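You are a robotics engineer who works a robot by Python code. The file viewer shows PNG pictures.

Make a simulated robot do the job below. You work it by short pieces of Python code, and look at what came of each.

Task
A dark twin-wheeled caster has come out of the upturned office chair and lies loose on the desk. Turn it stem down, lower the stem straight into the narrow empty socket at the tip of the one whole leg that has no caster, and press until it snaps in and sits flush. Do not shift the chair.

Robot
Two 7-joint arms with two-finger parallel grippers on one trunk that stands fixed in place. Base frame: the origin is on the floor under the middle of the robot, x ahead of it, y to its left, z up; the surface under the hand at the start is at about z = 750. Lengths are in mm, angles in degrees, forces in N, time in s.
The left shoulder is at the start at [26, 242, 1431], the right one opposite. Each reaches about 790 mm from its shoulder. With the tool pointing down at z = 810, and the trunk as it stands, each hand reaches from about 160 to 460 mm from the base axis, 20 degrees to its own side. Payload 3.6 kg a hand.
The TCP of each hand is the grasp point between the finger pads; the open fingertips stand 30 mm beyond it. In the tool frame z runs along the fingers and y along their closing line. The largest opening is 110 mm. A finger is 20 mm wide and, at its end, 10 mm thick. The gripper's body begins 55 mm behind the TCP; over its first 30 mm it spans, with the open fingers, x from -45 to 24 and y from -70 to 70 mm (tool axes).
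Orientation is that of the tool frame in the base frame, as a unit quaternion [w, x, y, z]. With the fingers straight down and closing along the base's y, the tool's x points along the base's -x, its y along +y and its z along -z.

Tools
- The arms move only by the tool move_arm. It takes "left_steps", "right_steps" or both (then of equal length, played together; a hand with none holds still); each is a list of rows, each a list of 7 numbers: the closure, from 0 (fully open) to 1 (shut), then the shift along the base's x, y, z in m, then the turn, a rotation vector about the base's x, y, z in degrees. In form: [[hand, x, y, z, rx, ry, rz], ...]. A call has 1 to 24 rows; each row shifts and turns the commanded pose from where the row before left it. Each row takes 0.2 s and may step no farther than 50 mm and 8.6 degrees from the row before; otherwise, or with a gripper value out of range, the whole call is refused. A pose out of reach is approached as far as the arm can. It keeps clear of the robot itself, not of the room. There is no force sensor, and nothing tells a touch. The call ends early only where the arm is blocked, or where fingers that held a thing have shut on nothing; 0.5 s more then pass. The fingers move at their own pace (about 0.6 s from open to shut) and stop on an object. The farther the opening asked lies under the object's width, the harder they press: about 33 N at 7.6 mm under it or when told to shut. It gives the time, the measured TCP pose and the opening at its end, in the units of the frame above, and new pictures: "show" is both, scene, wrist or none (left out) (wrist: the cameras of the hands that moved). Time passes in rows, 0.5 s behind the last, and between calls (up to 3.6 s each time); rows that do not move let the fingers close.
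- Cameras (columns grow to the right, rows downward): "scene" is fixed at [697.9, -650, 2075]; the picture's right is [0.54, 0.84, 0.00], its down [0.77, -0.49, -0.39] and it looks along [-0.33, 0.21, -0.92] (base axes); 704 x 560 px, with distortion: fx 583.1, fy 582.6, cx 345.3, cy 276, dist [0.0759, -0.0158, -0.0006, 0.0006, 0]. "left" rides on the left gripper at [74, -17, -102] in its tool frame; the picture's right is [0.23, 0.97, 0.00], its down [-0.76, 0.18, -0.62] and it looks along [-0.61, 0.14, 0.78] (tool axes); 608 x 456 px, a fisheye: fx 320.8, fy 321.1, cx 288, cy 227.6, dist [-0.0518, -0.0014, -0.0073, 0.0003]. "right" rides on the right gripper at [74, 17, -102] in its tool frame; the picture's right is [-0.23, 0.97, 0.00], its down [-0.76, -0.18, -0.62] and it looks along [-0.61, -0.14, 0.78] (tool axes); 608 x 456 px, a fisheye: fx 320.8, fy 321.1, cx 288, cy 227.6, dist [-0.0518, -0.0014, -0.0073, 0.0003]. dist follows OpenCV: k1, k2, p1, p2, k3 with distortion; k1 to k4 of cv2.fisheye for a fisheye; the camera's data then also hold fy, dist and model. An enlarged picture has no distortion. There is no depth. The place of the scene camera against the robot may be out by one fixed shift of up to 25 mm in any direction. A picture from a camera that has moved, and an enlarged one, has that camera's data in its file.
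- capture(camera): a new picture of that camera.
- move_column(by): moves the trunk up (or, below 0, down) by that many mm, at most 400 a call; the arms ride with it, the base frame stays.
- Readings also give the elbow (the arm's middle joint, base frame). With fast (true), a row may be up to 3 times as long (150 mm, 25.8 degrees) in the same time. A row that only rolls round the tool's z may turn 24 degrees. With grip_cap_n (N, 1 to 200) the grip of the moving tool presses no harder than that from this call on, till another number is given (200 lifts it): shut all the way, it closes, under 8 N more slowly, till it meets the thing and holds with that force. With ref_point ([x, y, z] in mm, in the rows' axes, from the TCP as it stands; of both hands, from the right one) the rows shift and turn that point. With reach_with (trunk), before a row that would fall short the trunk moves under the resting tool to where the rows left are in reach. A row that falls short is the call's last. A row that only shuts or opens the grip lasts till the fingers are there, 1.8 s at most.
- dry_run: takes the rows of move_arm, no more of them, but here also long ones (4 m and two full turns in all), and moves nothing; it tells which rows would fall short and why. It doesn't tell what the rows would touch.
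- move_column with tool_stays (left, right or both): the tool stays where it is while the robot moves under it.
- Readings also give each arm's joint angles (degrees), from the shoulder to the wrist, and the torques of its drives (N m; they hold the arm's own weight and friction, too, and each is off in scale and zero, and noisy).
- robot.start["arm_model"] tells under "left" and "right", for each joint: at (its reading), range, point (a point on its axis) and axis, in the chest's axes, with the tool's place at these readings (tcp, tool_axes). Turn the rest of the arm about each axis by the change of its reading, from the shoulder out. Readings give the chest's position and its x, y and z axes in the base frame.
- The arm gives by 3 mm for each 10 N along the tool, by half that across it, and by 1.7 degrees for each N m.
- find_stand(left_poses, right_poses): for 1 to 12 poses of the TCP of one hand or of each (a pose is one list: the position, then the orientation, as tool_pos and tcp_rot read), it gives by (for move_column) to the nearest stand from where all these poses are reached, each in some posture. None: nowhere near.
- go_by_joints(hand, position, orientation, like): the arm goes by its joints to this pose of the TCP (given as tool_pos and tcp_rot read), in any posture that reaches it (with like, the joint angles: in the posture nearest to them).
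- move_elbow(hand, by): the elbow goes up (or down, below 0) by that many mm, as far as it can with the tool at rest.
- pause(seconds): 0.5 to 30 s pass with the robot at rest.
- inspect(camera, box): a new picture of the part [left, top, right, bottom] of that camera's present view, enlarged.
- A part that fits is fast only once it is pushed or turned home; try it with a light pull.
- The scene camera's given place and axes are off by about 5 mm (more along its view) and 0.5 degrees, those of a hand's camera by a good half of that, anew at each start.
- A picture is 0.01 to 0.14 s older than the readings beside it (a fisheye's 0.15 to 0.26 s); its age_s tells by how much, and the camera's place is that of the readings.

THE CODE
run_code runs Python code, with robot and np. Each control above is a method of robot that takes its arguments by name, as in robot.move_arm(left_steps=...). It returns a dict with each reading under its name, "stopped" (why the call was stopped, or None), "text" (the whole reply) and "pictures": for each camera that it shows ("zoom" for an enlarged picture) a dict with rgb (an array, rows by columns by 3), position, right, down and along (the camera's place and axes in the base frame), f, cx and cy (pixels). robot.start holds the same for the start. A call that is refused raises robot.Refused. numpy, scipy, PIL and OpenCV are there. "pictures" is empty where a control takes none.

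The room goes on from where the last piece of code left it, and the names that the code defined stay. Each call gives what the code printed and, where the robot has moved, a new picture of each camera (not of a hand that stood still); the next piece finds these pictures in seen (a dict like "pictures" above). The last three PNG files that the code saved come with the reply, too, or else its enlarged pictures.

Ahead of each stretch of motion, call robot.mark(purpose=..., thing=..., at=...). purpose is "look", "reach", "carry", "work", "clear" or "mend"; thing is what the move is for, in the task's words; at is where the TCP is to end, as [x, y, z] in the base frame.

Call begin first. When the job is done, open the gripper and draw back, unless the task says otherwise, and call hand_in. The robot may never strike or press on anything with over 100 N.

Request:
begin()

```text
The code runs in /workdir/runs/start0.
clock: 0.0
left_tool_pos: [407.7, -53.1, 1495.3]
left_tcp_rot: [0.0, 0.0, 1.0, -0.001]
left_opening: 110.0
left_joint angles: [129.2, -3.5, -98.0, 61.6, -94.5, 123.6, -157.3]
left_joint torques: [14.36, 3.3, 5.27, -4.31, 0.12, -0.14, -0.08]
left_elbow: [272.4, 193.9, 1621.0]
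right_tool_pos: [297.4, -418.3, 1415.3]
right_tcp_rot: [0.0, 0.001, 1.0, 0.001]
right_opening: 109.9
right_joint angles: [10.9, 137.1, -8.5, 116.0, 161.2, -90.0, 38.6]
right_joint torques: [4.97, 7.85, 5.25, -4.03, 0.11, 0.02, -0.12]
right_elbow: [13.4, -455.7, 1657.4]
trunk travel left (down, up): [-544.0, 219.0]
chest position: [7.1, -0.4, 1431.7]
chest axes: [[0.9999, 0.0, -0.0163], [0.0, 1.0, 0.0002], [0.0163, -0.0002, 0.9999]]
at 0 s; pictures: scene, right, left
```

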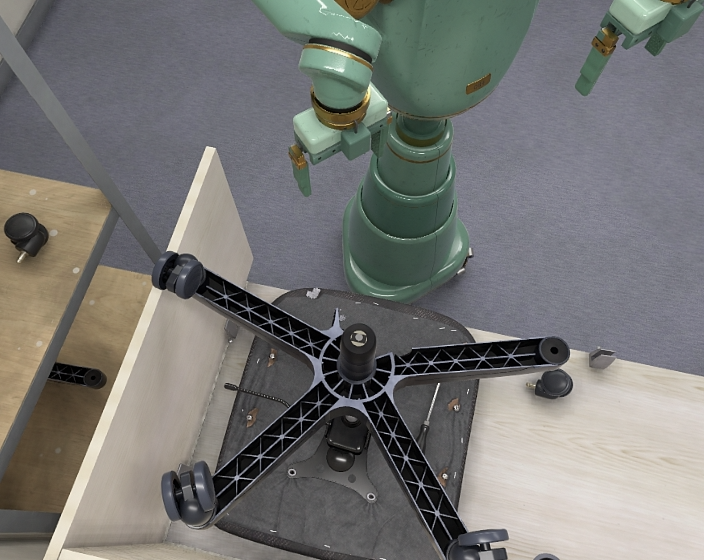

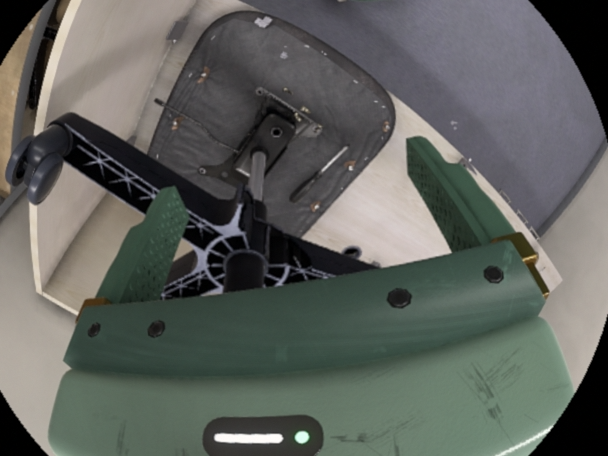

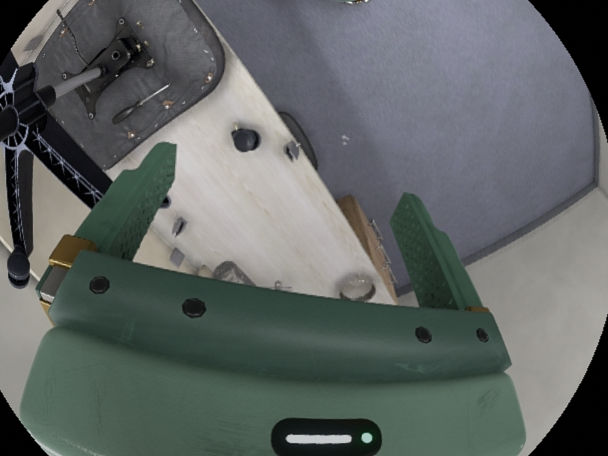

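```python
import pickle
print(robot.start.keys())
for k,v in robot.start['pictures'].items():
    print(k,{a:b for a,b in v.items() if a!='rgb'})
print(robot.start['arm_model'])
z1=robot.inspect(camera='scene',box=[500,320,620,420])
z2=robot.inspect(camera='left',box=[205,105,305,180])
z3=robot.inspect(camera='scene',box=[0,190,100,280])
for z in (z1,z2,z3):
    print({a:b for a,b in z['pictures']['zoom'].items() if a!='rgb'}, z['pictures']['zoom']['rgb'].shape)
```

```text
dict_keys(['stopped', 'text', 'clock', 'left_tool_pos', 'left_tcp_rot', 'left_opening', 'left_joint angles', 'left_joint torques', 'left_elbow', 'right_tool_pos', 'right_tcp_rot', 'right_opening', 'right_joint angles', 'right_joint torques', 'right_elbow', 'trunk travel left (down, up)', 'chest position', 'chest axes', 'pictures', 'arm_model'])
scene {'position': array([ 697.9, -650. , 2075. ]), 'right': array([0.5381, 0.8429, 0.    ]), 'down': array([ 0.7747, -0.4946, -0.3939]), 'along': array([-0.332 ,  0.212 , -0.9192]), 'f': 583.1, 'cx': 345.3, 'cy': 276.0, 'fy': 582.6, 'dist': array([ 0.0759, -0.0158, -0.0006,  0.0006,  0.    ]), 'model': 'radial', 'age_s': 0.081}
right {'position': array([ 223.6, -402.4, 1517.5]), 'right': array([2.270e-01, 9.739e-01, 5.000e-04]), 'down': array([ 0.7612, -0.1777,  0.6238]), 'along': array([ 0.6076, -0.1412, -0.7816]), 'f': 320.8, 'cx': 288.0, 'cy': 227.6, 'fy': 321.1, 'dist': array([-0.0518, -0.0014, -0.0073,  0.0003]), 'model': 'fisheye', 'age_s': 0.231}
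left {'position': array([ 336.5,  -70. , 1596. ]), 'right': array([-2.289e-01,  9.734e-01, -5.000e-04]), 'down': array([0.7617, 0.1794, 0.6225]), 'along': array([ 0.6061,  0.1422, -0.7826]), 'f': 320.8, 'cx': 288.0, 'cy': 227.6, 'fy': 321.1, 'dist': array([-0.0518, -0.0014, -0.0073,  0.0003]), 'model': 'fisheye', 'age_s': 0.221}
{'left': {'at': [129.22, -3.5, -98.0, 61.59, -94.51, 123.63, -157.34], 'range': [[-66.0, 170.0], [-23.0, 147.0], [-147.0, 147.0], [2.0, 144.0], [-164.0, 164.0], [-164.0, 164.0], [-172.0, 172.0]], 'point': [[19.5, 174.0, 0.2], [19.5, 242.0, 0.2], [91.9, 236.3, 59.3], [262.0, 194.2, 192.9], [318.5, 123.5, 227.0], [397.6, -52.4, 260.7], [398.5, -52.4, 205.7]], 'axis': [[0.0, -1.0, 0.0002], [-0.6325, 0.0002, 0.7746], [-0.7731, 0.0609, -0.6313], [0.6329, 0.1387, -0.7617], [-0.404, 0.8984, -0.1721], [0.3249, 0.7996, 0.5051], [-0.0162, 0.0005, 0.9999]], 'slides': [False, False, False, False, False, False, False], 'tcp': [400.6, -52.5, 70.7], 'tool_axes': [[-0.9999, -0.0006, -0.0162], [-0.0006, 1.0, -0.0005], [0.0162, -0.0005, -0.9999]]}, 'right': {'at': [10.94, 137.06, -8.46, 116.04, 161.2, -89.97, 38.58], 'range': [[-66.0, 170.0], [-23.0, 147.0], [-147.0, 147.0], [2.0, 144.0], [-164.0, 164.0], [-164.0, 164.0], [-172.0, 172.0]], 'point': [[19.5, -173.4, 0.3], [19.5, -241.4, 0.3], [6.5, -305.2, 67.6], [5.0, -457.0, 227.2], [101.6, -457.6, 225.5], [287.8, -418.0, 179.5], [288.7, -418.0, 124.5]], 'axis': [[0.0, -1.0, 0.0002], [-0.9818, 0.0, -0.1901], [-0.1392, -0.6811, 0.7189], [0.0163, 0.7243, 0.6893], [0.9507, 0.2023, -0.235], [0.5486, -0.6765, -0.4914], [0.0164, 0.0002, -0.9999]], 'slides': [False, False, False, False, False, False, False], 'tcp': [290.9, -417.9, -10.5], 'tool_axes': [[-0.9999, -0.0006, -0.0164], [-0.0006, 1.0, 0.0002], [0.0164, 0.0002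, -0.9999]]}}
{'position': array([ 697.9, -650. , 2075. ]), 'right': array([0.5381, 0.8429, 0.    ]), 'down': array([ 0.7747, -0.4946, -0.3939]), 'along': array([-0.332 ,  0.212 , -0.9192]), 'f': 3305.0, 'cx': -848.1, 'cy': -246.3, 'age_s': 0.052} (563, 704, 3)
{'position': array([ 336.5,  -70. , 1596. ]), 'right': array([-2.289e-01,  9.734e-01, -5.000e-04]), 'down': array([0.7617, 0.1795, 0.6225]), 'along': array([ 0.6061,  0.1422, -0.7826]), 'f': 1795.4, 'cx': 506.7, 'cy': 812.4, 'age_s': 0.225} (608, 608, 3)
{'position': array([ 697.9, -650. , 2075. ]), 'right': array([0.5381, 0.8429, 0.    ]), 'down': array([ 0.7747, -0.4946, -0.3939]), 'along': array([-0.332 ,  0.212 , -0.9192]), 'f': 3695.4, 'cx': 2189.0, 'cy': 537.7, 'age_s': 0.052} (563, 704, 3)
at 1 s; pictures: 002_zoom.png, 003_zoom.png, 004_zoom.png
```

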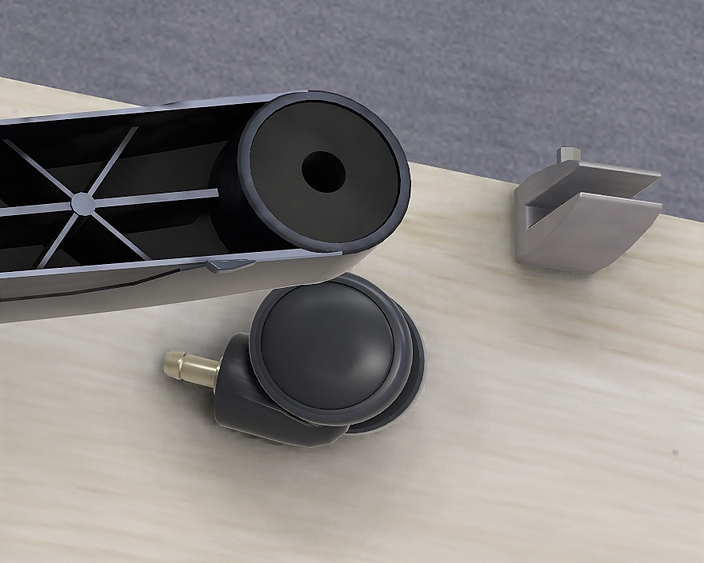

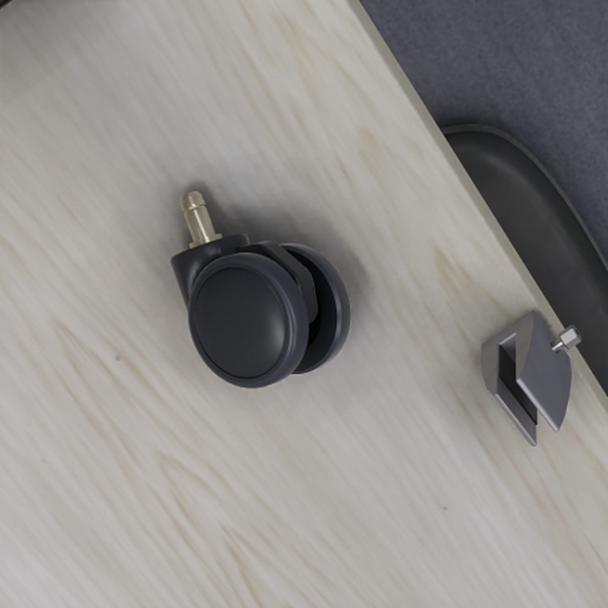

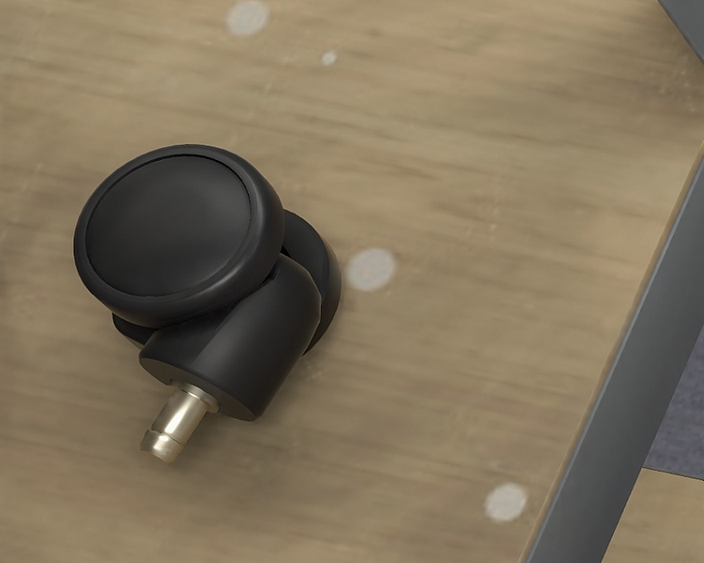

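```python
Z={'s_c':z1['pictures']['zoom'],'l_c':z2['pictures']['zoom'],'s_shelf':z3['pictures']['zoom']}
Z['a']=robot.inspect(camera='scene',box=[420,440,704,560])['pictures']['zoom']
Z['b']=robot.inspect(camera='left',box=[100,100,400,320])['pictures']['zoom']
Z['c']=robot.inspect(camera='right',box=[280,180,440,300])['pictures']['zoom']
```

```text
at 1 s; pictures: 005_zoom.png, 006_zoom.png, 007_zoom.png
```

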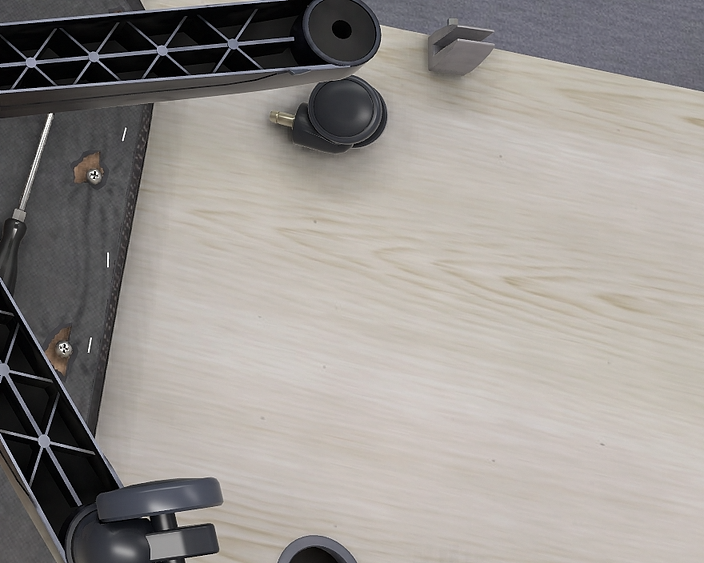

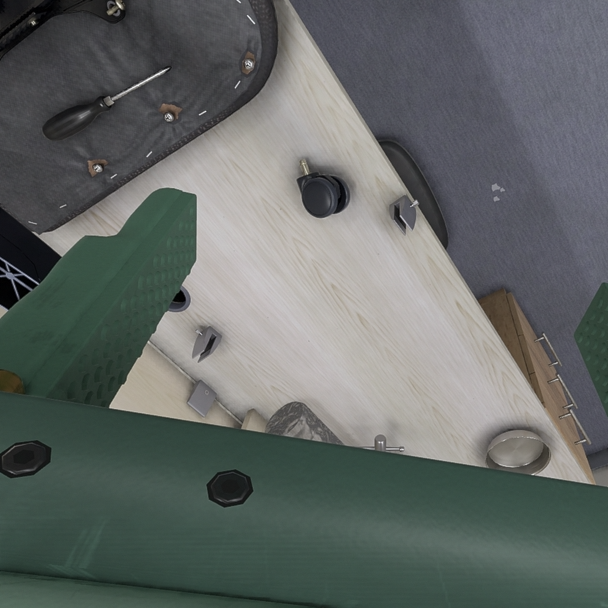

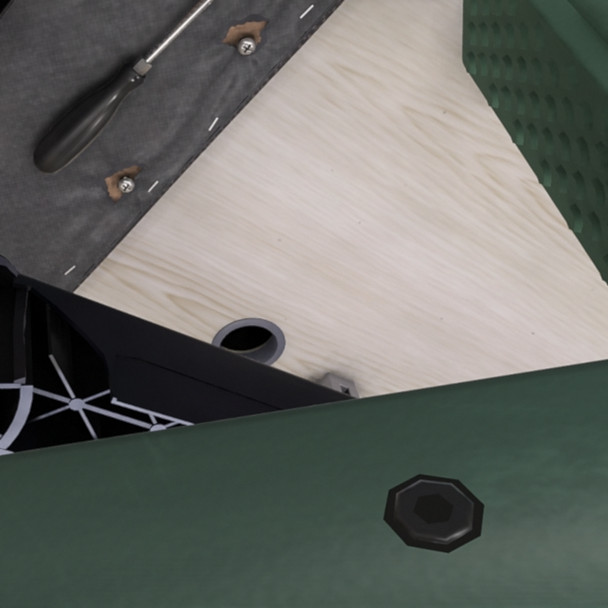

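```python
import cv2
from scipy.spatial.transform import Rotation as Rot
from PIL import Image, ImageDraw
def ray(p,u,v):
    f=p['f']; fy=p.get('fy',f)
    K=np.array([[f,0,p['cx']],[0,fy,p['cy']],[0,0,1]])
    if p.get('model')=='fisheye':
        x,y=cv2.fisheye.undistortPoints(np.array([[[u,v]]],float),K,np.array(p['dist']))[0,0]
    elif p.get('model')=='radial':
        x,y=cv2.undistortPoints(np.array([[[u,v]]],float),K,np.array(p['dist']))[0,0]
    else:
        x,y=(u-p['cx'])/f,(v-p['cy'])/fy
    d=x*np.array(p['right'])+y*np.array(p['down'])+np.array(p['along'])
    return np.array(p['position'],float),d/np.linalg.norm(d)
def proj(p,X):
    X=np.atleast_2d(X).astype(float)
    Rm=np.array([p['right'],p['down'],p['along']])
    c=(X-p['position'])@Rm.T
    f=p['f']; fy=p.get('fy',f)
    K=np.array([[f,0,p['cx']],[0,fy,p['cy']],[0,0,1]])
    if p.get('model')=='fisheye':
        return cv2.fisheye.projectPoints(c[None],np.zeros(3),np.zeros(3),K,np.array(p['dist']))[0][0]
    if p.get('model')=='radial':
        return cv2.projectPoints(c,np.zeros(3),np.zeros(3),K,np.array(p['dist']))[0][:,0]
    return np.c_[f*c[:,0]/c[:,2]+p['cx'],fy*c[:,1]/c[:,2]+p['cy']]
def tri(*obs):
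    A=np.zeros((3,3));b=np.zeros(3);rs=[]
    for p,u,v in obs:
        o,d=ray(p,u,v);M=np.eye(3)-np.outer(d,d);A+=M;b+=M@o;rs.append((o,M))
    X=np.linalg.solve(A,b)
    return X.round(1),[round(float(np.linalg.norm(M@(X-o))),1) for o,M in rs]
def onz(p,u,v,z):
    o,d=ray(p,u,v);return (o+d*(z-o[2])/d[2]).round(1)
S=robot.start['pictures']
print('stem tip',tri((Z['s_c'],166,364),(Z['l_c'],191,195)))
print('stem root',tri((Z['s_c'],220,375),(Z['l_c'],206,244)))
print('wheel top',tri((Z['s_c'],327,346),(Z['l_c'],240,323)))
print('screw',tri((Z['a'],95,176),(Z['b'],250,63)))
print('screw2',tri((Z['a'],65,349),(Z['b'],170,116),(Z['c'],247,46)))
print('screw2 LR',tri((Z['b'],170,116),(Z['c'],247,46)))
print('screw3 LR',tri((Z['b'],99,168),(Z['c'],127,185)))
print('spot',tri((Z['s_c'],675,453),(Z['l_c'],445,508)))
print('spot',tri((Z['a'],315,221),(Z['l_c'],118,357)))
Z['hub_s']=robot.inspect(camera='scene',box=[290,300,440,420])['pictures']['zoom']
Z['hub_r']=robot.inspect(camera='right',box=[170,190,330,320])['pictures']['zoom']
Z['hub_l']=robot.inspect(camera='left',box=[0,60,130,220])['pictures']['zoom']
```

```text
stem tip (array([ 664.4, -145.4,  751. ]), [2.4, 2.4])
stem root (array([ 680.2, -134.8,  764.5]), [1.7, 1.7])
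wheel top (array([ 694.3, -111.2,  811.2]), [1.7, 1.7])
screw (array([ 601. , -266.2,  557.3]), [15.1, 15.1])
screw2 (array([ 708. , -366. ,  640.6]), [36.6, 32.7, 50.1])
screw2 LR (array([ 623.3, -331.6,  804.5]), [1.4, 1.4])
screw3 LR (array([ 724.6, -437.3,  804.1]), [1.5, 1.5])
spot (array([802.8,   6.4, 744.5]), [1.8, 1.8])
spot (array([ 756.2, -171. ,  747.7]), [3.1, 3.1])
at 1 s; pictures: 008_zoom.png, 009_zoom.png, 010_zoom.png
```

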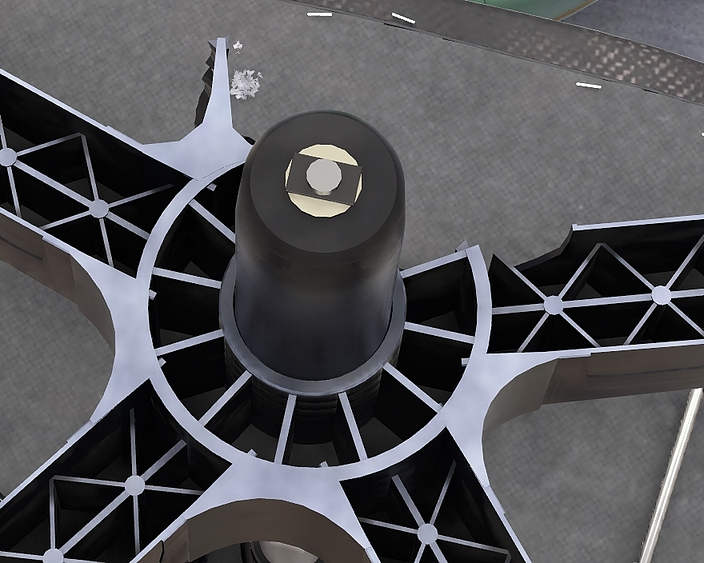

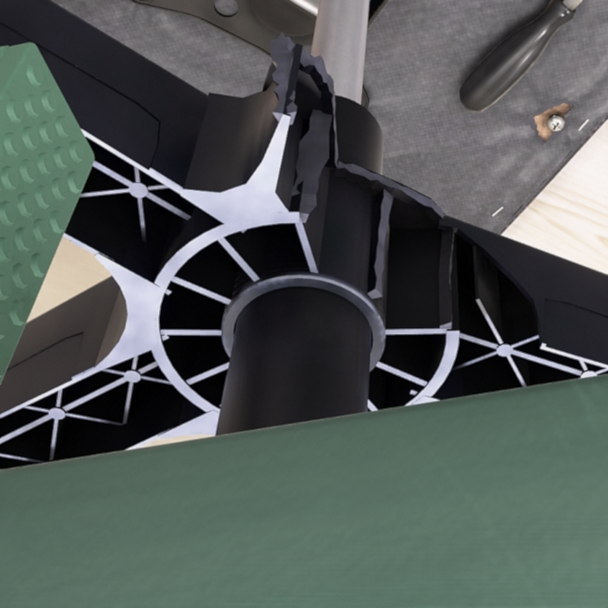

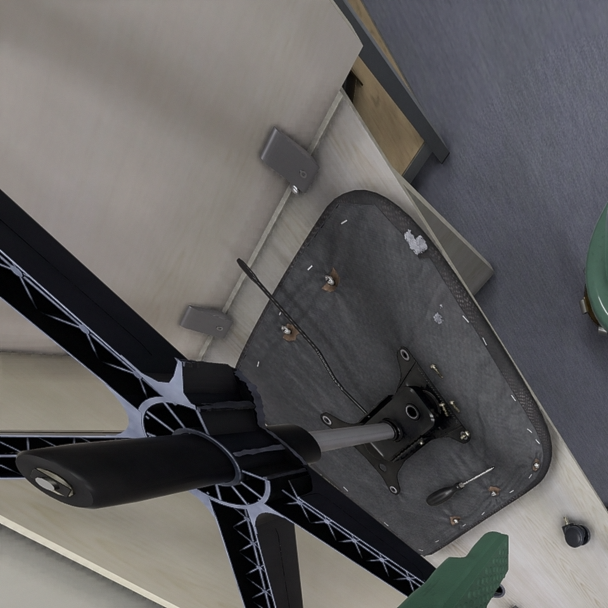

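```python
print('screw2',tri((Z['a'],95,176),(Z['b'],170,116),(Z['c'],247,46)))
print('screw3',tri((Z['a'],65,349),(Z['b'],99,168),(Z['c'],127,185)))
print('node1 empty leg',tri((Z['hub_s'],554,305),(Z['hub_r'],505,350)))
print('node2 empty leg',tri((Z['hub_s'],661,295),(Z['hub_r'],589,375)))
print('node1 left leg',tri((Z['hub_s'],99,208),(Z['hub_r'],139,190)))
print('node1 bl leg',tri((Z['hub_s'],135,485),(Z['hub_r'],132,376)))
print('hubtop',tri((Z['hub_s'],324,175),(Z['hub_l'],46,484)))
for z in (1150,1175,1200,1225,1250): print(onz(Z['s_c'],323,171,z))
Z['leg_l']=robot.inspect(camera='left',box=[20,120,130,230])['pictures']['zoom']
Z['cast_r']=robot.inspect(camera='right',box=[0,100,110,210])['pictures']['zoom']
Z['cast_s']=robot.inspect(camera='scene',box=[140,235,260,330])['pictures']['zoom']
```

```text
screw2 (array([ 623.9, -328.4,  807.8]), [6.8, 3.4, 4.1])
screw3 (array([ 722.2, -432.5,  811.5]), [6.7, 2.6, 5.1])
node1 empty leg (array([ 556.3, -452.5, 1199.2]), [5.9, 5.9])
node2 empty leg (array([ 573.5, -421.8, 1203.6]), [5.3, 5.3])
node1 left leg (array([ 445.8, -561.8, 1200.4]), [8.1, 8.1])
node1 bl leg (array([ 531.2, -599.9, 1205.6]), [8.1, 8.1])
hubtop (array([ 510.9, -514.5, 1340.7]), [5.2, 5.2])
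[ 656.4 -222.1 1150. ]
[ 657.5 -233.7 1175. ]
[ 658.6 -245.2 1200. ]
[ 659.7 -256.8 1225. ]
[ 660.9 -268.4 1250. ]
at 1 s; pictures: 011_zoom.png, 012_zoom.png, 013_zoom.png
```

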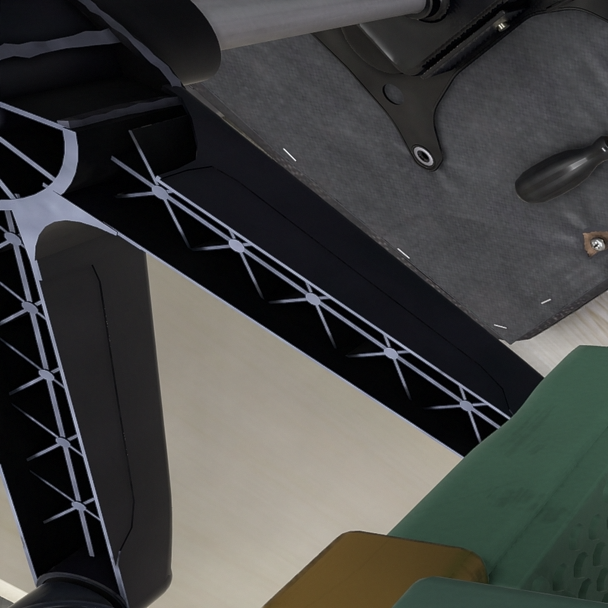

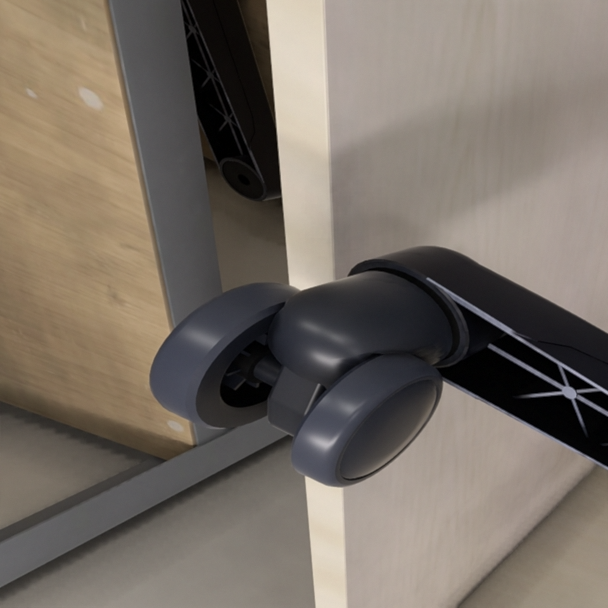

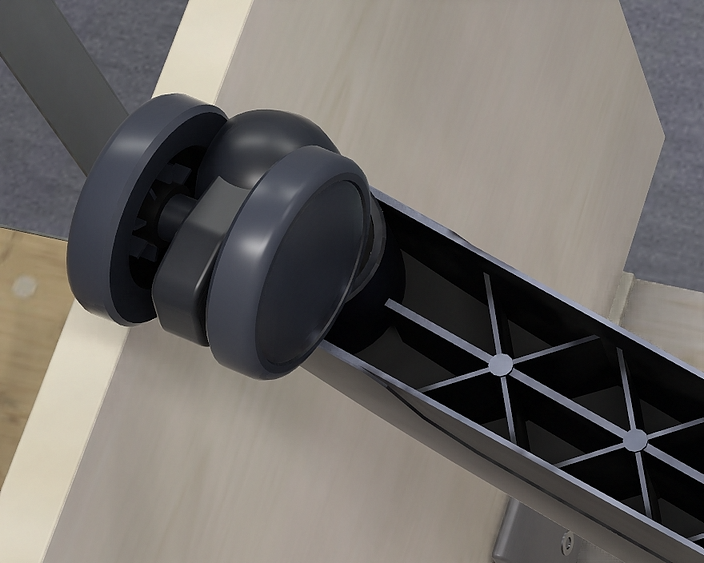

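```python
Z['leg_s']=robot.inspect(camera='scene',box=[390,310,580,410])['pictures']['zoom']
Z['seat_r']=robot.inspect(camera='right',box=[150,0,400,230])['pictures']['zoom']
Z['seat_s']=robot.inspect(camera='scene',box=[215,280,485,520])['pictures']['zoom']
```

```text
at 1 s; pictures: 014_zoom.png, 015_zoom.png, 016_zoom.png
```

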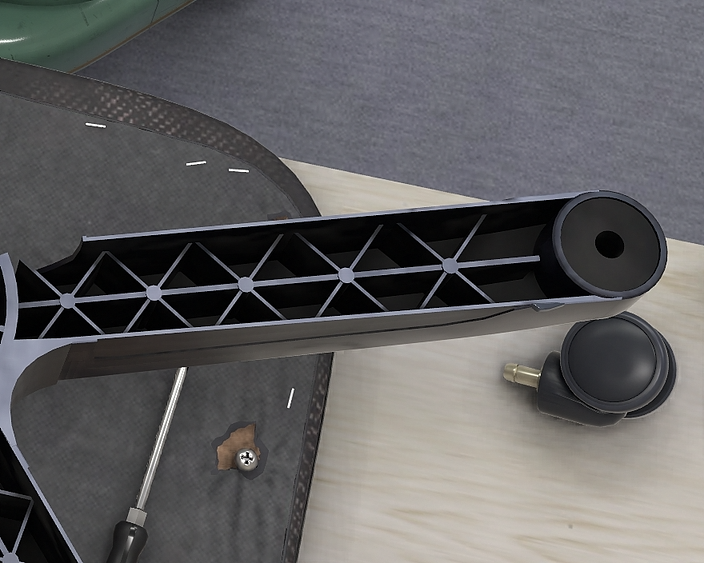

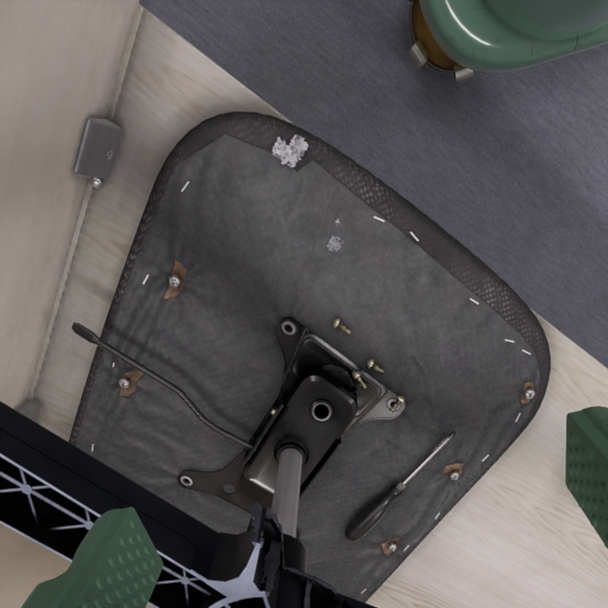

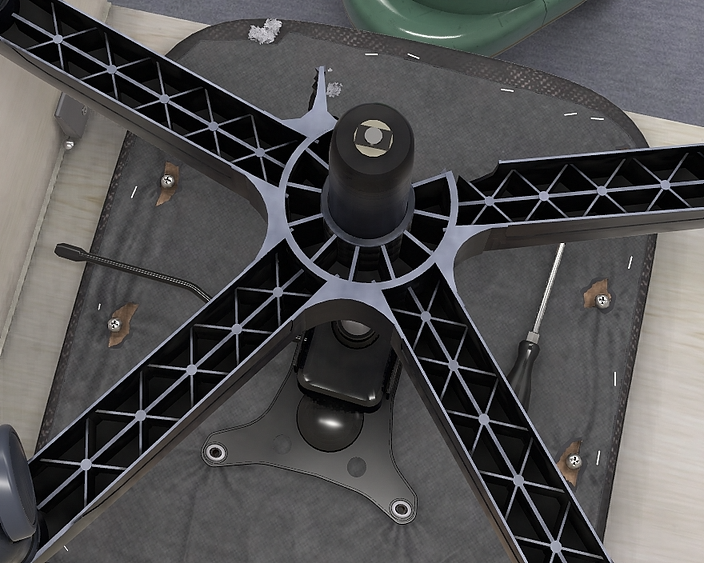

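```python
Z['c_s2']=robot.inspect(camera='scene',box=[520,360,580,408])['pictures']['zoom']
Z['c_l2']=robot.inspect(camera='left',box=[222,114,268,160])['pictures']['zoom']
Z['seat_l']=robot.inspect(camera='left',box=[30,0,230,170])['pictures']['zoom']
```

```text
at 1 s; pictures: 017_zoom.png, 018_zoom.png, 019_zoom.png
```

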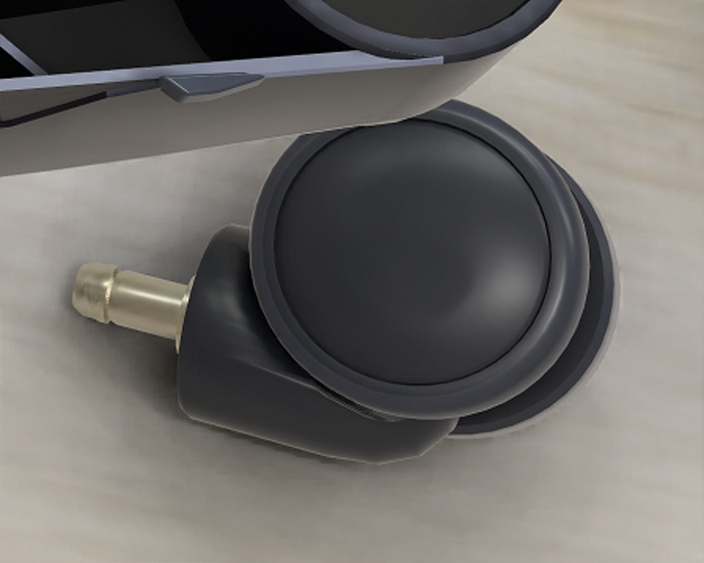

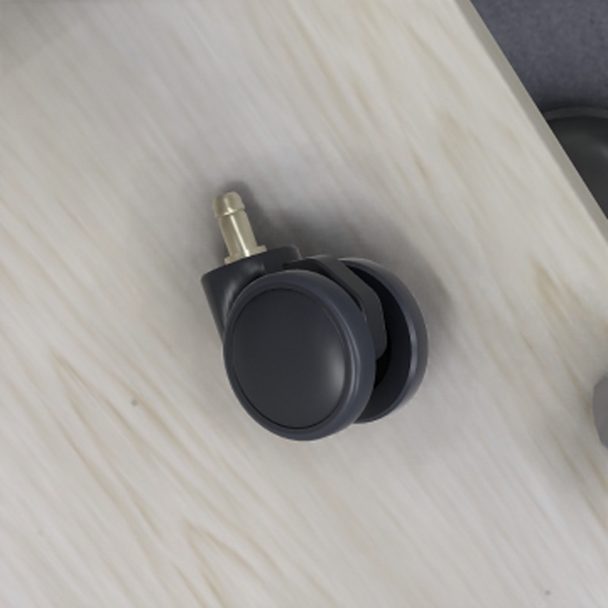

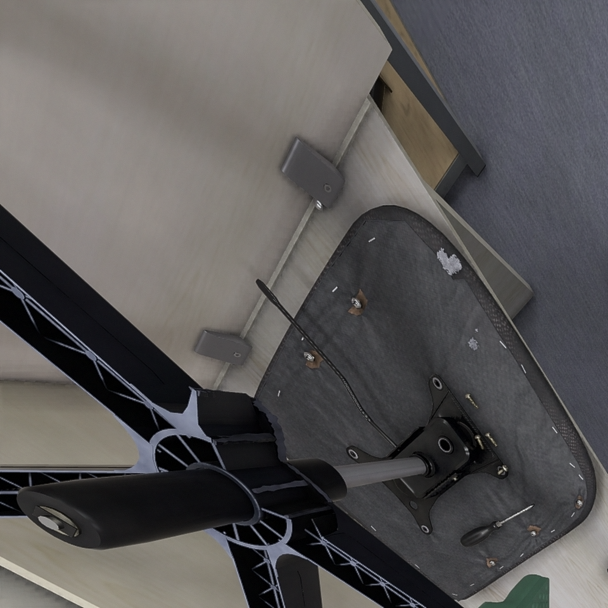

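```python
from scipy.optimize import least_squares
def camname(p):
    if np.linalg.norm(p['position']-S['scene']['position'])<1: return 0
    if np.linalg.norm(p['position']-S['left']['position'])<5: return 1
    return 2
OBS={
'n1':[('leg_s',68,301),('leg_l',161,191),('hub_r',505,350)],
'n2':[('leg_s',154,293),('leg_l',236,245),('hub_r',589,375)],
'n3':[('leg_s',246,284),('leg_l',313,299)],
'n4':[('leg_s',346,275),('leg_l',390,353)],
'n5':[('leg_s',450,266),('leg_l',466,405)],
'sc2':[('leg_s',247,459),('b',170,116),('c',247,46)],
'sc3':[('a',65,349),('leg_l',598,245),('c',127,185)],
'sc1':[('b',250,63),('seat_r',530,394)],
'sc4':[('seat_s',168,181),('seat_l',356,302),('seat_r',174,281)],
'sc5':[('seat_s',115,325),('seat_l',308,355),('seat_r',124,383)],
'clampscrew':[('seat_s',69,145),('seat_l',318,205),('seat_r',96,182)],
'h1':[('seat_s',215,452),('seat_l',353,453),('seat_r',186,481)],
'h2':[('seat_s',401,509),('leg_l',423,156)],
'st1':[('seat_s',371,54),('seat_l',504,344),('seat_r',379,218)],
'st2':[('seat_s',414,56),('seat_l',522,368),('seat_r',414,236)],
'st3':[('leg_s',96,125),('seat_l',555,429),('seat_r',474,301)],
'nl1':[('hub_s',99,208),('hub_r',139,190)],
'nl5':[('cast_s',501,365),('cast_r',570,393)],
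'nb1':[('hub_s',135,485),('hub_r',132,376)],
'spot1':[('s_c',675,453),('l_c',445,508)],
'spot2':[('leg_s',571,525),('l_c',118,357)],
'nr1':[('seat_s',426,316),('leg_l',11,238)],
'nr2':[('seat_s',454,366),('leg_l',28,306)],
'nr3':[('seat_s',484,420),('leg_l',46,374)],
'nr4':[('seat_s',518,481),('leg_l',63,441)],
'nr5':[('seat_s',556,547),('leg_l',79,506)],
}
def corr(p,c):
    q=dict(p);R=Rot.from_rotvec(np.radians(c[3:])).as_matrix()
    q['position']=p['position']+c[:3]
    for k in('right','down','along'):q[k]=R@p[k]
    return q
names=list(OBS)
X0=np.array([tri(*[(Z[a],u,v) for a,u,v in OBS[n]])[0] for n in names])
def res(x):
    C=x[:18].reshape(3,6);X=x[18:].reshape(-1,3);r=[]
    for n,Xi in zip(names,X):
        for a,u,v in OBS[n]:
            p=corr(Z[a],C[camname(Z[a])]);r+=list((proj(p,Xi)[0]-[u,v])/1.0)
    r+=list(C[0]/[14,14,14,.4,.4,.4])+list(C[1]/[2,2,2,.25,.25,.25])+list(C[2]/[2,2,2,.25,.25,.25])
    return np.array(r)
sol=least_squares(res,np.r_[np.zeros(18),X0.ravel()],loss='soft_l1')
C=sol.x[:18].reshape(3,6);XX=dict(zip(names,sol.x[18:].reshape(-1,3)))
print(C.round(2),np.abs(sol.fun).max(),sol.fun.std())
for n in names:print(n,XX[n].round(1))
ZC={k:corr(p,C[camname(p)]) for k,p in Z.items()}
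print('stem tip',tri((ZC['c_s2'],76,290),(ZC['c_l2'],225,197)))
print('stem groove',tri((ZC['c_s2'],112,295),(ZC['c_l2'],230,215)))
print('stem root',tri((ZC['c_s2'],190,315),(ZC['c_l2'],246,262)))
print('wheel top',tri((ZC['c_s2'],412,251),(ZC['c_l2'],290,358)))
for z in (1200,1210,1220,1230): print(onz(ZC['s_c'],323,171,z))
```

```text
[[-3.640e+00 -1.355e+01  1.695e+01  5.000e-02  1.500e-01  3.000e-02]
 [-8.300e-01 -2.900e-01  4.800e-01 -1.900e-01  0.000e+00 -2.000e-02]
 [ 9.200e-01  5.100e-01 -7.300e-01  7.000e-02  1.000e-02 -2.000e-02]] 1.2109910023956343 0.35705676742057135
n1 [ 549.8 -456.3 1202.3]
n2 [ 566.9 -425.7 1207.7]
n3 [ 585.3 -393.1 1213.8]
n4 [ 604.8 -358.5 1220.1]
n5 [ 625.1 -322.6 1225.9]
sc2 [ 619.2 -332.   814.2]
sc3 [ 718.4 -436.5  815.8]
sc1 [ 525.7 -227.2  814.6]
sc4 [ 305.8 -612.5  812.9]
sc5 [ 397.2 -720.   814. ]
clampscrew [ 201.6 -675.4  751.1]
h1 [ 541.8 -698.7  813. ]
h2 [ 669.2 -586.6  813.3]
st1 [ 300.  -377.6  806.2]
st2 [ 324.9 -344.2  810. ]
st3 [ 403.8 -286.2  808.7]
nl1 [ 440.1 -566.3 1202.9]
nl5 [ 306.4 -642.5 1225.8]
nb1 [ 526.3 -604.9 1206.3]
spot1 [797.3   1.2 750.6]
spot2 [ 751.5 -175.8  751.5]
nr1 [ 589.7 -533.8 1206.3]
nr2 [ 624.6 -537.6 1212.3]
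nr3 [ 661.6 -540.9 1218.9]
nr4 [ 701.3 -544.8 1226.1]
nr5 [ 742.3 -548.2 1234.4]
stem tip (array([ 659. , -150.9,  756.6]), [1.2, 1.2])
stem groove (array([ 663.5, -147.7,  761.6]), [0.9, 0.9])
stem root (array([ 675.7, -139.7,  769.6]), [2.1, 2.1])
wheel top (array([ 688.9, -115.5,  815.8]), [1.4, 1.4])
[ 651.6 -249.9 1200. ]
[ 652.1 -254.6 1210. ]
[ 652.5 -259.2 1220. ]
[ 653.  -263.8 1230. ]
at 1 s; pictures: none, as the robot has not moved
```

```python
from scipy.ndimage import map_coordinates, gaussian_filter
np.set_printoptions(suppress=True,precision=3,linewidth=150)
def gray(p,s=1.0): return gaussian_filter(p['rgb'].astype(float).mean(2),s)
def ell_pts(pts,n=72):
    (cx,cy),(a,b),th=cv2.fitEllipse(np.array(pts,np.float32));th=np.radians(th)
    t=np.linspace(0,2*np.pi,n,endpoint=False)
    R=np.array([[np.cos(th),-np.sin(th)],[np.sin(th),np.cos(th)]])
    P=(R@np.c_[a/2*np.cos(t),b/2*np.sin(t)].T).T+[cx,cy]
    N=(R@np.c_[np.cos(t)/a,np.sin(t)/b].T).T;N/=np.linalg.norm(N,axis=1)[:,None]
    return P,N
def snap(p,pts,mode='dark',w=5,n=72,s=1.0):
    g=gray(p,s);P,N=ell_pts(pts,n);out=[]
    ts=np.arange(-w,w+.01,.1)
    for q,nn in zip(P,N):
        L=q+ts[:,None]*nn;v=map_coordinates(g,[L[:,1],L[:,0]],order=3,mode='nearest')
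        if mode=='dark': sc=np.gradient(np.gradient(v))
        elif mode=='up': sc=np.gradient(v)
        elif mode=='down': sc=-np.gradient(v)
        else: sc=np.abs(np.gradient(v))
        out.append(L[np.argmax(sc)])
    return np.array(out)
def basis(a):
    a=a/np.linalg.norm(a);u=np.cross(a,[0,1,0.]) if abs(a[1])<.9 else np.cross(a,[1,0,0.]);u/=np.linalg.norm(u);return u,np.cross(a,u)
def circ(c,a,r,n=100):
    u,v=basis(np.array(a,float));t=np.linspace(0,2*np.pi,n);return c+r*(np.outer(np.cos(t),u)+np.outer(np.sin(t),v))
def circ_res(p,pts,c,a,r):
    out=[]
    for u,v in pts:
        o,d=ray(p,u,v);X=o+d*((c-o)@a)/(d@a);out.append(np.linalg.norm(X-c)-r)
    return np.array(out)
def draw(p,fn,pts=(),curves=(),scale=1):
    im=Image.fromarray(p['rgb']).convert('RGB')
    if scale!=1: im=im.resize((im.width*scale,im.height*scale),Image.LANCZOS)
    d=ImageDraw.Draw(im)
    for q in pts:
        q=(np.array(q)+.5)*scale-.5;d.ellipse([q[0]-1.5,q[1]-1.5,q[0]+1.5,q[1]+1.5],fill='red')
    for cv in curves: d.line([tuple((q+.5)*scale-.5) for q in proj(p,cv)],fill='lime')
    im.save(fn)
ps=snap(Z['c_s2'],[(274,250),(290,185),(340,135),(440,121),(500,150),(545,220),(550,260),(530,325),(480,370),(420,385),(360,372),(300,325)])
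pl=snap(Z['c_l2'],[(232,350),(245,305),(285,287),(330,305),(353,360),(340,410),(303,428),(260,412)],w=4)
def f(x):
    a=np.array([x[3],x[4],1]);a/=np.linalg.norm(a)
    pl_=dict(ZC['c_l2']);pl_['position']=pl_['position']+x[6:9]
    return np.r_[circ_res(ZC['c_s2'],ps,x[:3],a,x[5]),circ_res(pl_,pl,x[:3],a,x[5]),x[6:9]*.1]
s=least_squares(f,[689,-115,812,-.3,-.3,29,0,0,0],loss='soft_l1',f_scale=.2)
wc=s.x[:3];ax=np.array([s.x[3],s.x[4],1]);ax/=np.linalg.norm(ax);print(s.x,ax,np.median(abs(s.fun)))
draw(ZC['c_s2'],'a.png',ps,[circ(wc,ax,s.x[5])]);draw(ZC['c_l2'],'b.png',pl,[circ(wc,ax,s.x[5])])
n=np.cross(XX['n5']-XX['nr5'],XX['nl5']-XX['nr5']);n/=np.linalg.norm(n);print('base normal',n)
P=np.array([XX[k] for k in('n1','nl1','nb1','nr1')]);print(np.linalg.svd(P-P.mean(0))[2][2])
```

```text
[ 687.862 -117.655  818.201   -0.173   -0.394   24.577   -0.922   -3.862   -0.22 ] [-0.159 -0.362  0.919] 0.1637294412908723
base normal [-0.025  0.025  0.999]
[-0.029  0.032  0.999]
at 1 s; pictures: a.png, b.png
```

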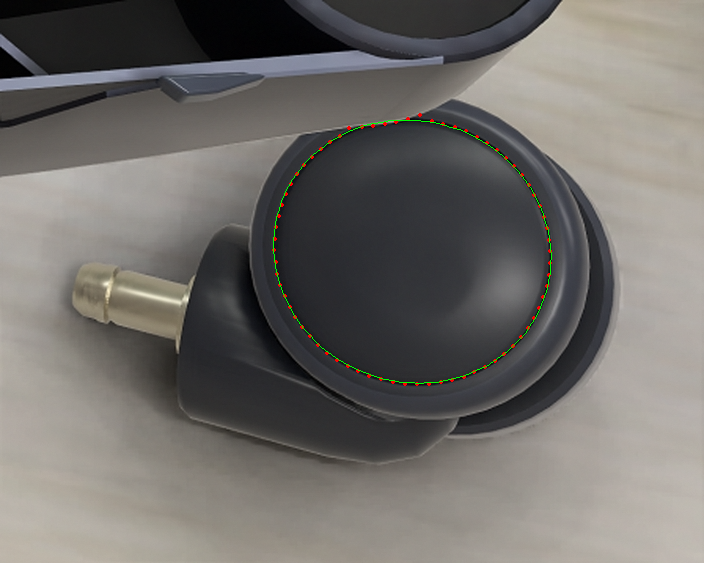

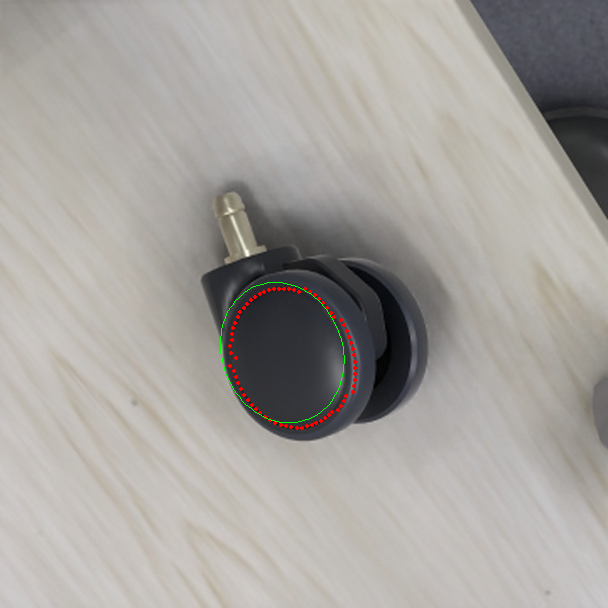

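```python
for a,b,u,v in (('l_c','c_l2',118,357),('l_c','c_l2',191,195),('s_c','c_s2',166,364)):
    o,d=ray(Z[a],u,v);print(proj(Z[b],o+d*1000))
print(tri((ZC['leg_s'],571,525),(ZC['c_l2'],134,402)), tri((ZC['s_c'],675,453),(ZC['c_l2'],548,593)))
def quat(R):
    q=Rot.from_matrix(R).as_quat();return [float(q[3]),float(q[0]),float(q[1]),float(q[2])]
def mat(q): return Rot.from_quat([q[1],q[2],q[3],q[0]]).as_matrix()
def frame(x,z):
    z=np.array(z,float);z/=np.linalg.norm(z);x=np.array(x,float);x-=z*(x@z);x/=np.linalg.norm(x);return np.c_[x,np.cross(z,x),z]
def plane_n(p,a,b):
    n=np.cross(ray(p,*a)[1],ray(p,*b)[1]);return n/np.linalg.norm(n)
n1=plane_n(ZC['c_s2'],(76,289),(186,312));n2=plane_n(ZC['c_l2'],(225,195),(245,258))
sd=np.cross(n1,n2);sd/=np.linalg.norm(sd);sd*=-np.sign(sd[2]);print('stem dir',sd,sd@ax)
Rg=frame(sd,-ax);pg=wc-ax*28;print(Rg,pg)
for h in('left','right'):
    r=robot.find_stand(**{h+'_poses':[list(pg)+quat(Rg)]});print(h,r['text'])
    for yaw in (-40,-20,0,20):
        Ri=frame([0,0,-1],[np.cos(np.radians(yaw)),np.sin(np.radians(yaw)),0])
        r=robot.find_stand(**{h+'_poses':[[653,-265,1280]+quat(Ri)]});print(h,yaw,r['text'])
        r=robot.find_stand(**{h+'_poses':[list(pg)+quat(Rg),[653,-265,1280]+quat(Ri),[653,-265,1350]+quat(Ri)]});print(h,yaw,'both',r['text'])
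Z['sock_s']=robot.inspect(camera='scene',box=[525,328,585,376])['pictures']['zoom']
```

```text
[[134.648 401.483]]
[[226.845 196.859]]
[[ 77.721 289.953]]
(array([ 751.5, -175.8,  752. ]), [0.1, 0.1]) (array([797.4,   1.4, 750.8]), [0.3, 0.3])
stem dir [-0.69  -0.471 -0.549] -0.22415172752915338
[[-0.745 -0.648  0.159]
 [-0.567  0.74   0.362]
 [-0.352  0.18  -0.919]] [ 692.302 -107.519  792.48 ]
left by: None
left -40 by: None
left -40 both by: None
left -20 by: None
left -20 both by: None
left 0 by: None
left 0 both by: None
left 20 by: None
left 20 both by: None
right by: -500.0
right -40 by: -100.0
right -40 both by: -400.0
right -20 by: 0.0
right -20 both by: -500.0
right 0 by: 0.0
right 0 both by: -500.0
right 20 by: 0.0
right 20 both by: -400.0
at 1 s; pictures: scene, 038_zoom.png
```

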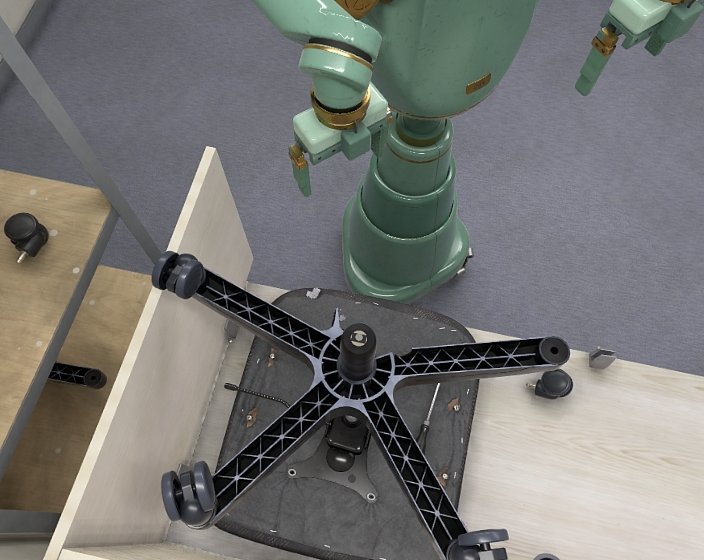

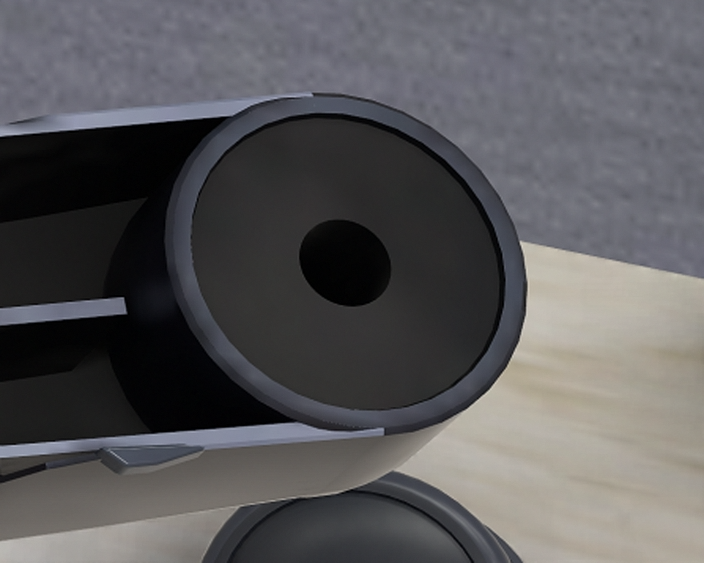

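```python
Rh=frame([0,0,-1],[1,0,0])
def fs(p,R,h='right'):
    return robot.find_stand(**{h+'_poses':[[float(v) for v in p]+quat(R)]})['by']
for z in (1430,1230,1030,900,800):
    print(z,[(x,fs([x,-242,z],Rh)) for x in (700,760,800,840,880,920,980)])
ax0=np.array([-.2,-.38,.9]);ax0/=np.linalg.norm(ax0)
for pitch in (-15,0,10,20):
    R=frame(sd,-ax0);R=Rot.from_rotvec(R[:,1]*np.radians(pitch)).as_matrix()@R
    print(pitch,R[:,2],fs(pg,R),fs(pg+[15,0,0],R),fs(pg+[30,0,0],R))
print(robot.dry_run(right_steps=[[0,.22,.3,-.06,0,0,0]])['text'])
```

```text
1430 [(700, 0.0), (760, 0.0), (800, None), (840, None), (880, None), (920, None), (980, None)]
1230 [(700, -100.0), (760, -400.0), (800, -400.0), (840, -400.0), (880, None), (920, None), (980, None)]
1030 [(700, -300.0), (760, -400.0), (800, -400.0), (840, -500.0), (880, -500.0), (920, -500.0), (980, None)]
900 [(700, -300.0), (760, -400.0), (800, -500.0), (840, -500.0), (880, -500.0), (920, -500.0), (980, None)]
800 [(700, -400.0), (760, -500.0), (800, -500.0), (840, -500.0), (880, -500.0), (920, -500.0), (980, None)]
-15 [ 0.385  0.51  -0.77 ] -500.0 -500.0 -500.0
0 [ 0.201  0.381 -0.903] -500.0 -500.0 -500.0
10 [ 0.069  0.28  -0.957] -500.0 -500.0 -500.0
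20 [-0.064  0.171 -0.983] -500.0 -500.0 -500.0
right hand would fall short: row 1 (row 1: joint 1, 2 at its end (1 is at the shoulder); short by 71.0 mm and 0.0 degrees; another posture of the arm reaches the last pose; with reach_with the robot looks for a place from which the rows are in reach)
at 1 s; pictures: scene
```

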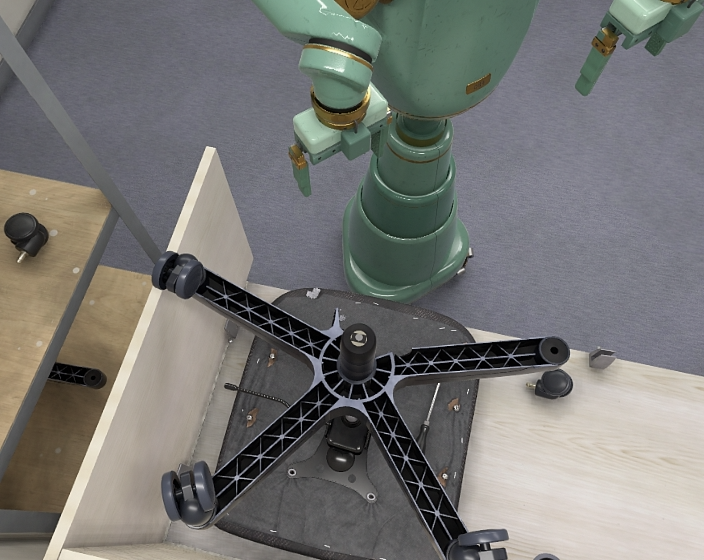

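```python
import time
t0=time.time()
def boundary(c,d,lim):
    d=np.array(d,float);d/=np.linalg.norm(d);R=frame([0,1,0],d)
    lo,hi=550,1100
    for _ in range(8):
        m=(lo+hi)/2;b=fs(np.array(c)+d*m,R)
        if b is not None and b>=lim: lo=m
        else: hi=m
    return np.array(c)+d*lo,fs(np.array(c)+d*lo,R)
for lim,c in ((0,[26,-242,1431]),(-300,[26,-242,1131]),(-400,[100,-242,1031]),(-500,[180,-242,940])):
    print(lim,[boundary(c,[np.cos(a),0,-np.sin(a)],lim) for a in np.radians([15,40,65])],time.time()-t0)
```

```text
0 [(array([ 679.698, -242.   , 1255.842]), 0.0), (array([ 544.427, -242.   ,  995.988]), 0.0), (array([ 312.01 , -242.   ,  817.649]), 0.0)] 2.9106600284576416
-300 [(array([ 741.955, -242.   ,  939.16 ]), -300.0), (array([ 583.926, -242.   ,  662.845]), -300.0), (array([ 323.814, -242.   ,  492.336]), -300.0)] 5.857036352157593
-400 [(array([ 786.902, -242.   ,  846.945]), -400.0), (array([ 641.468, -242.   ,  576.655]), -400.0), (array([ 394.182, -242.   ,  400.125]), -400.0)] 8.779923439025879
-500 [(array([ 920.858, -242.   ,  741.488]), -500.0), (array([ 772.487, -242.   ,  442.844]), -500.0), (array([ 508.685, -242.   ,  235.133]), -500.0)] 11.660053014755249
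at 1 s; pictures: scene
```

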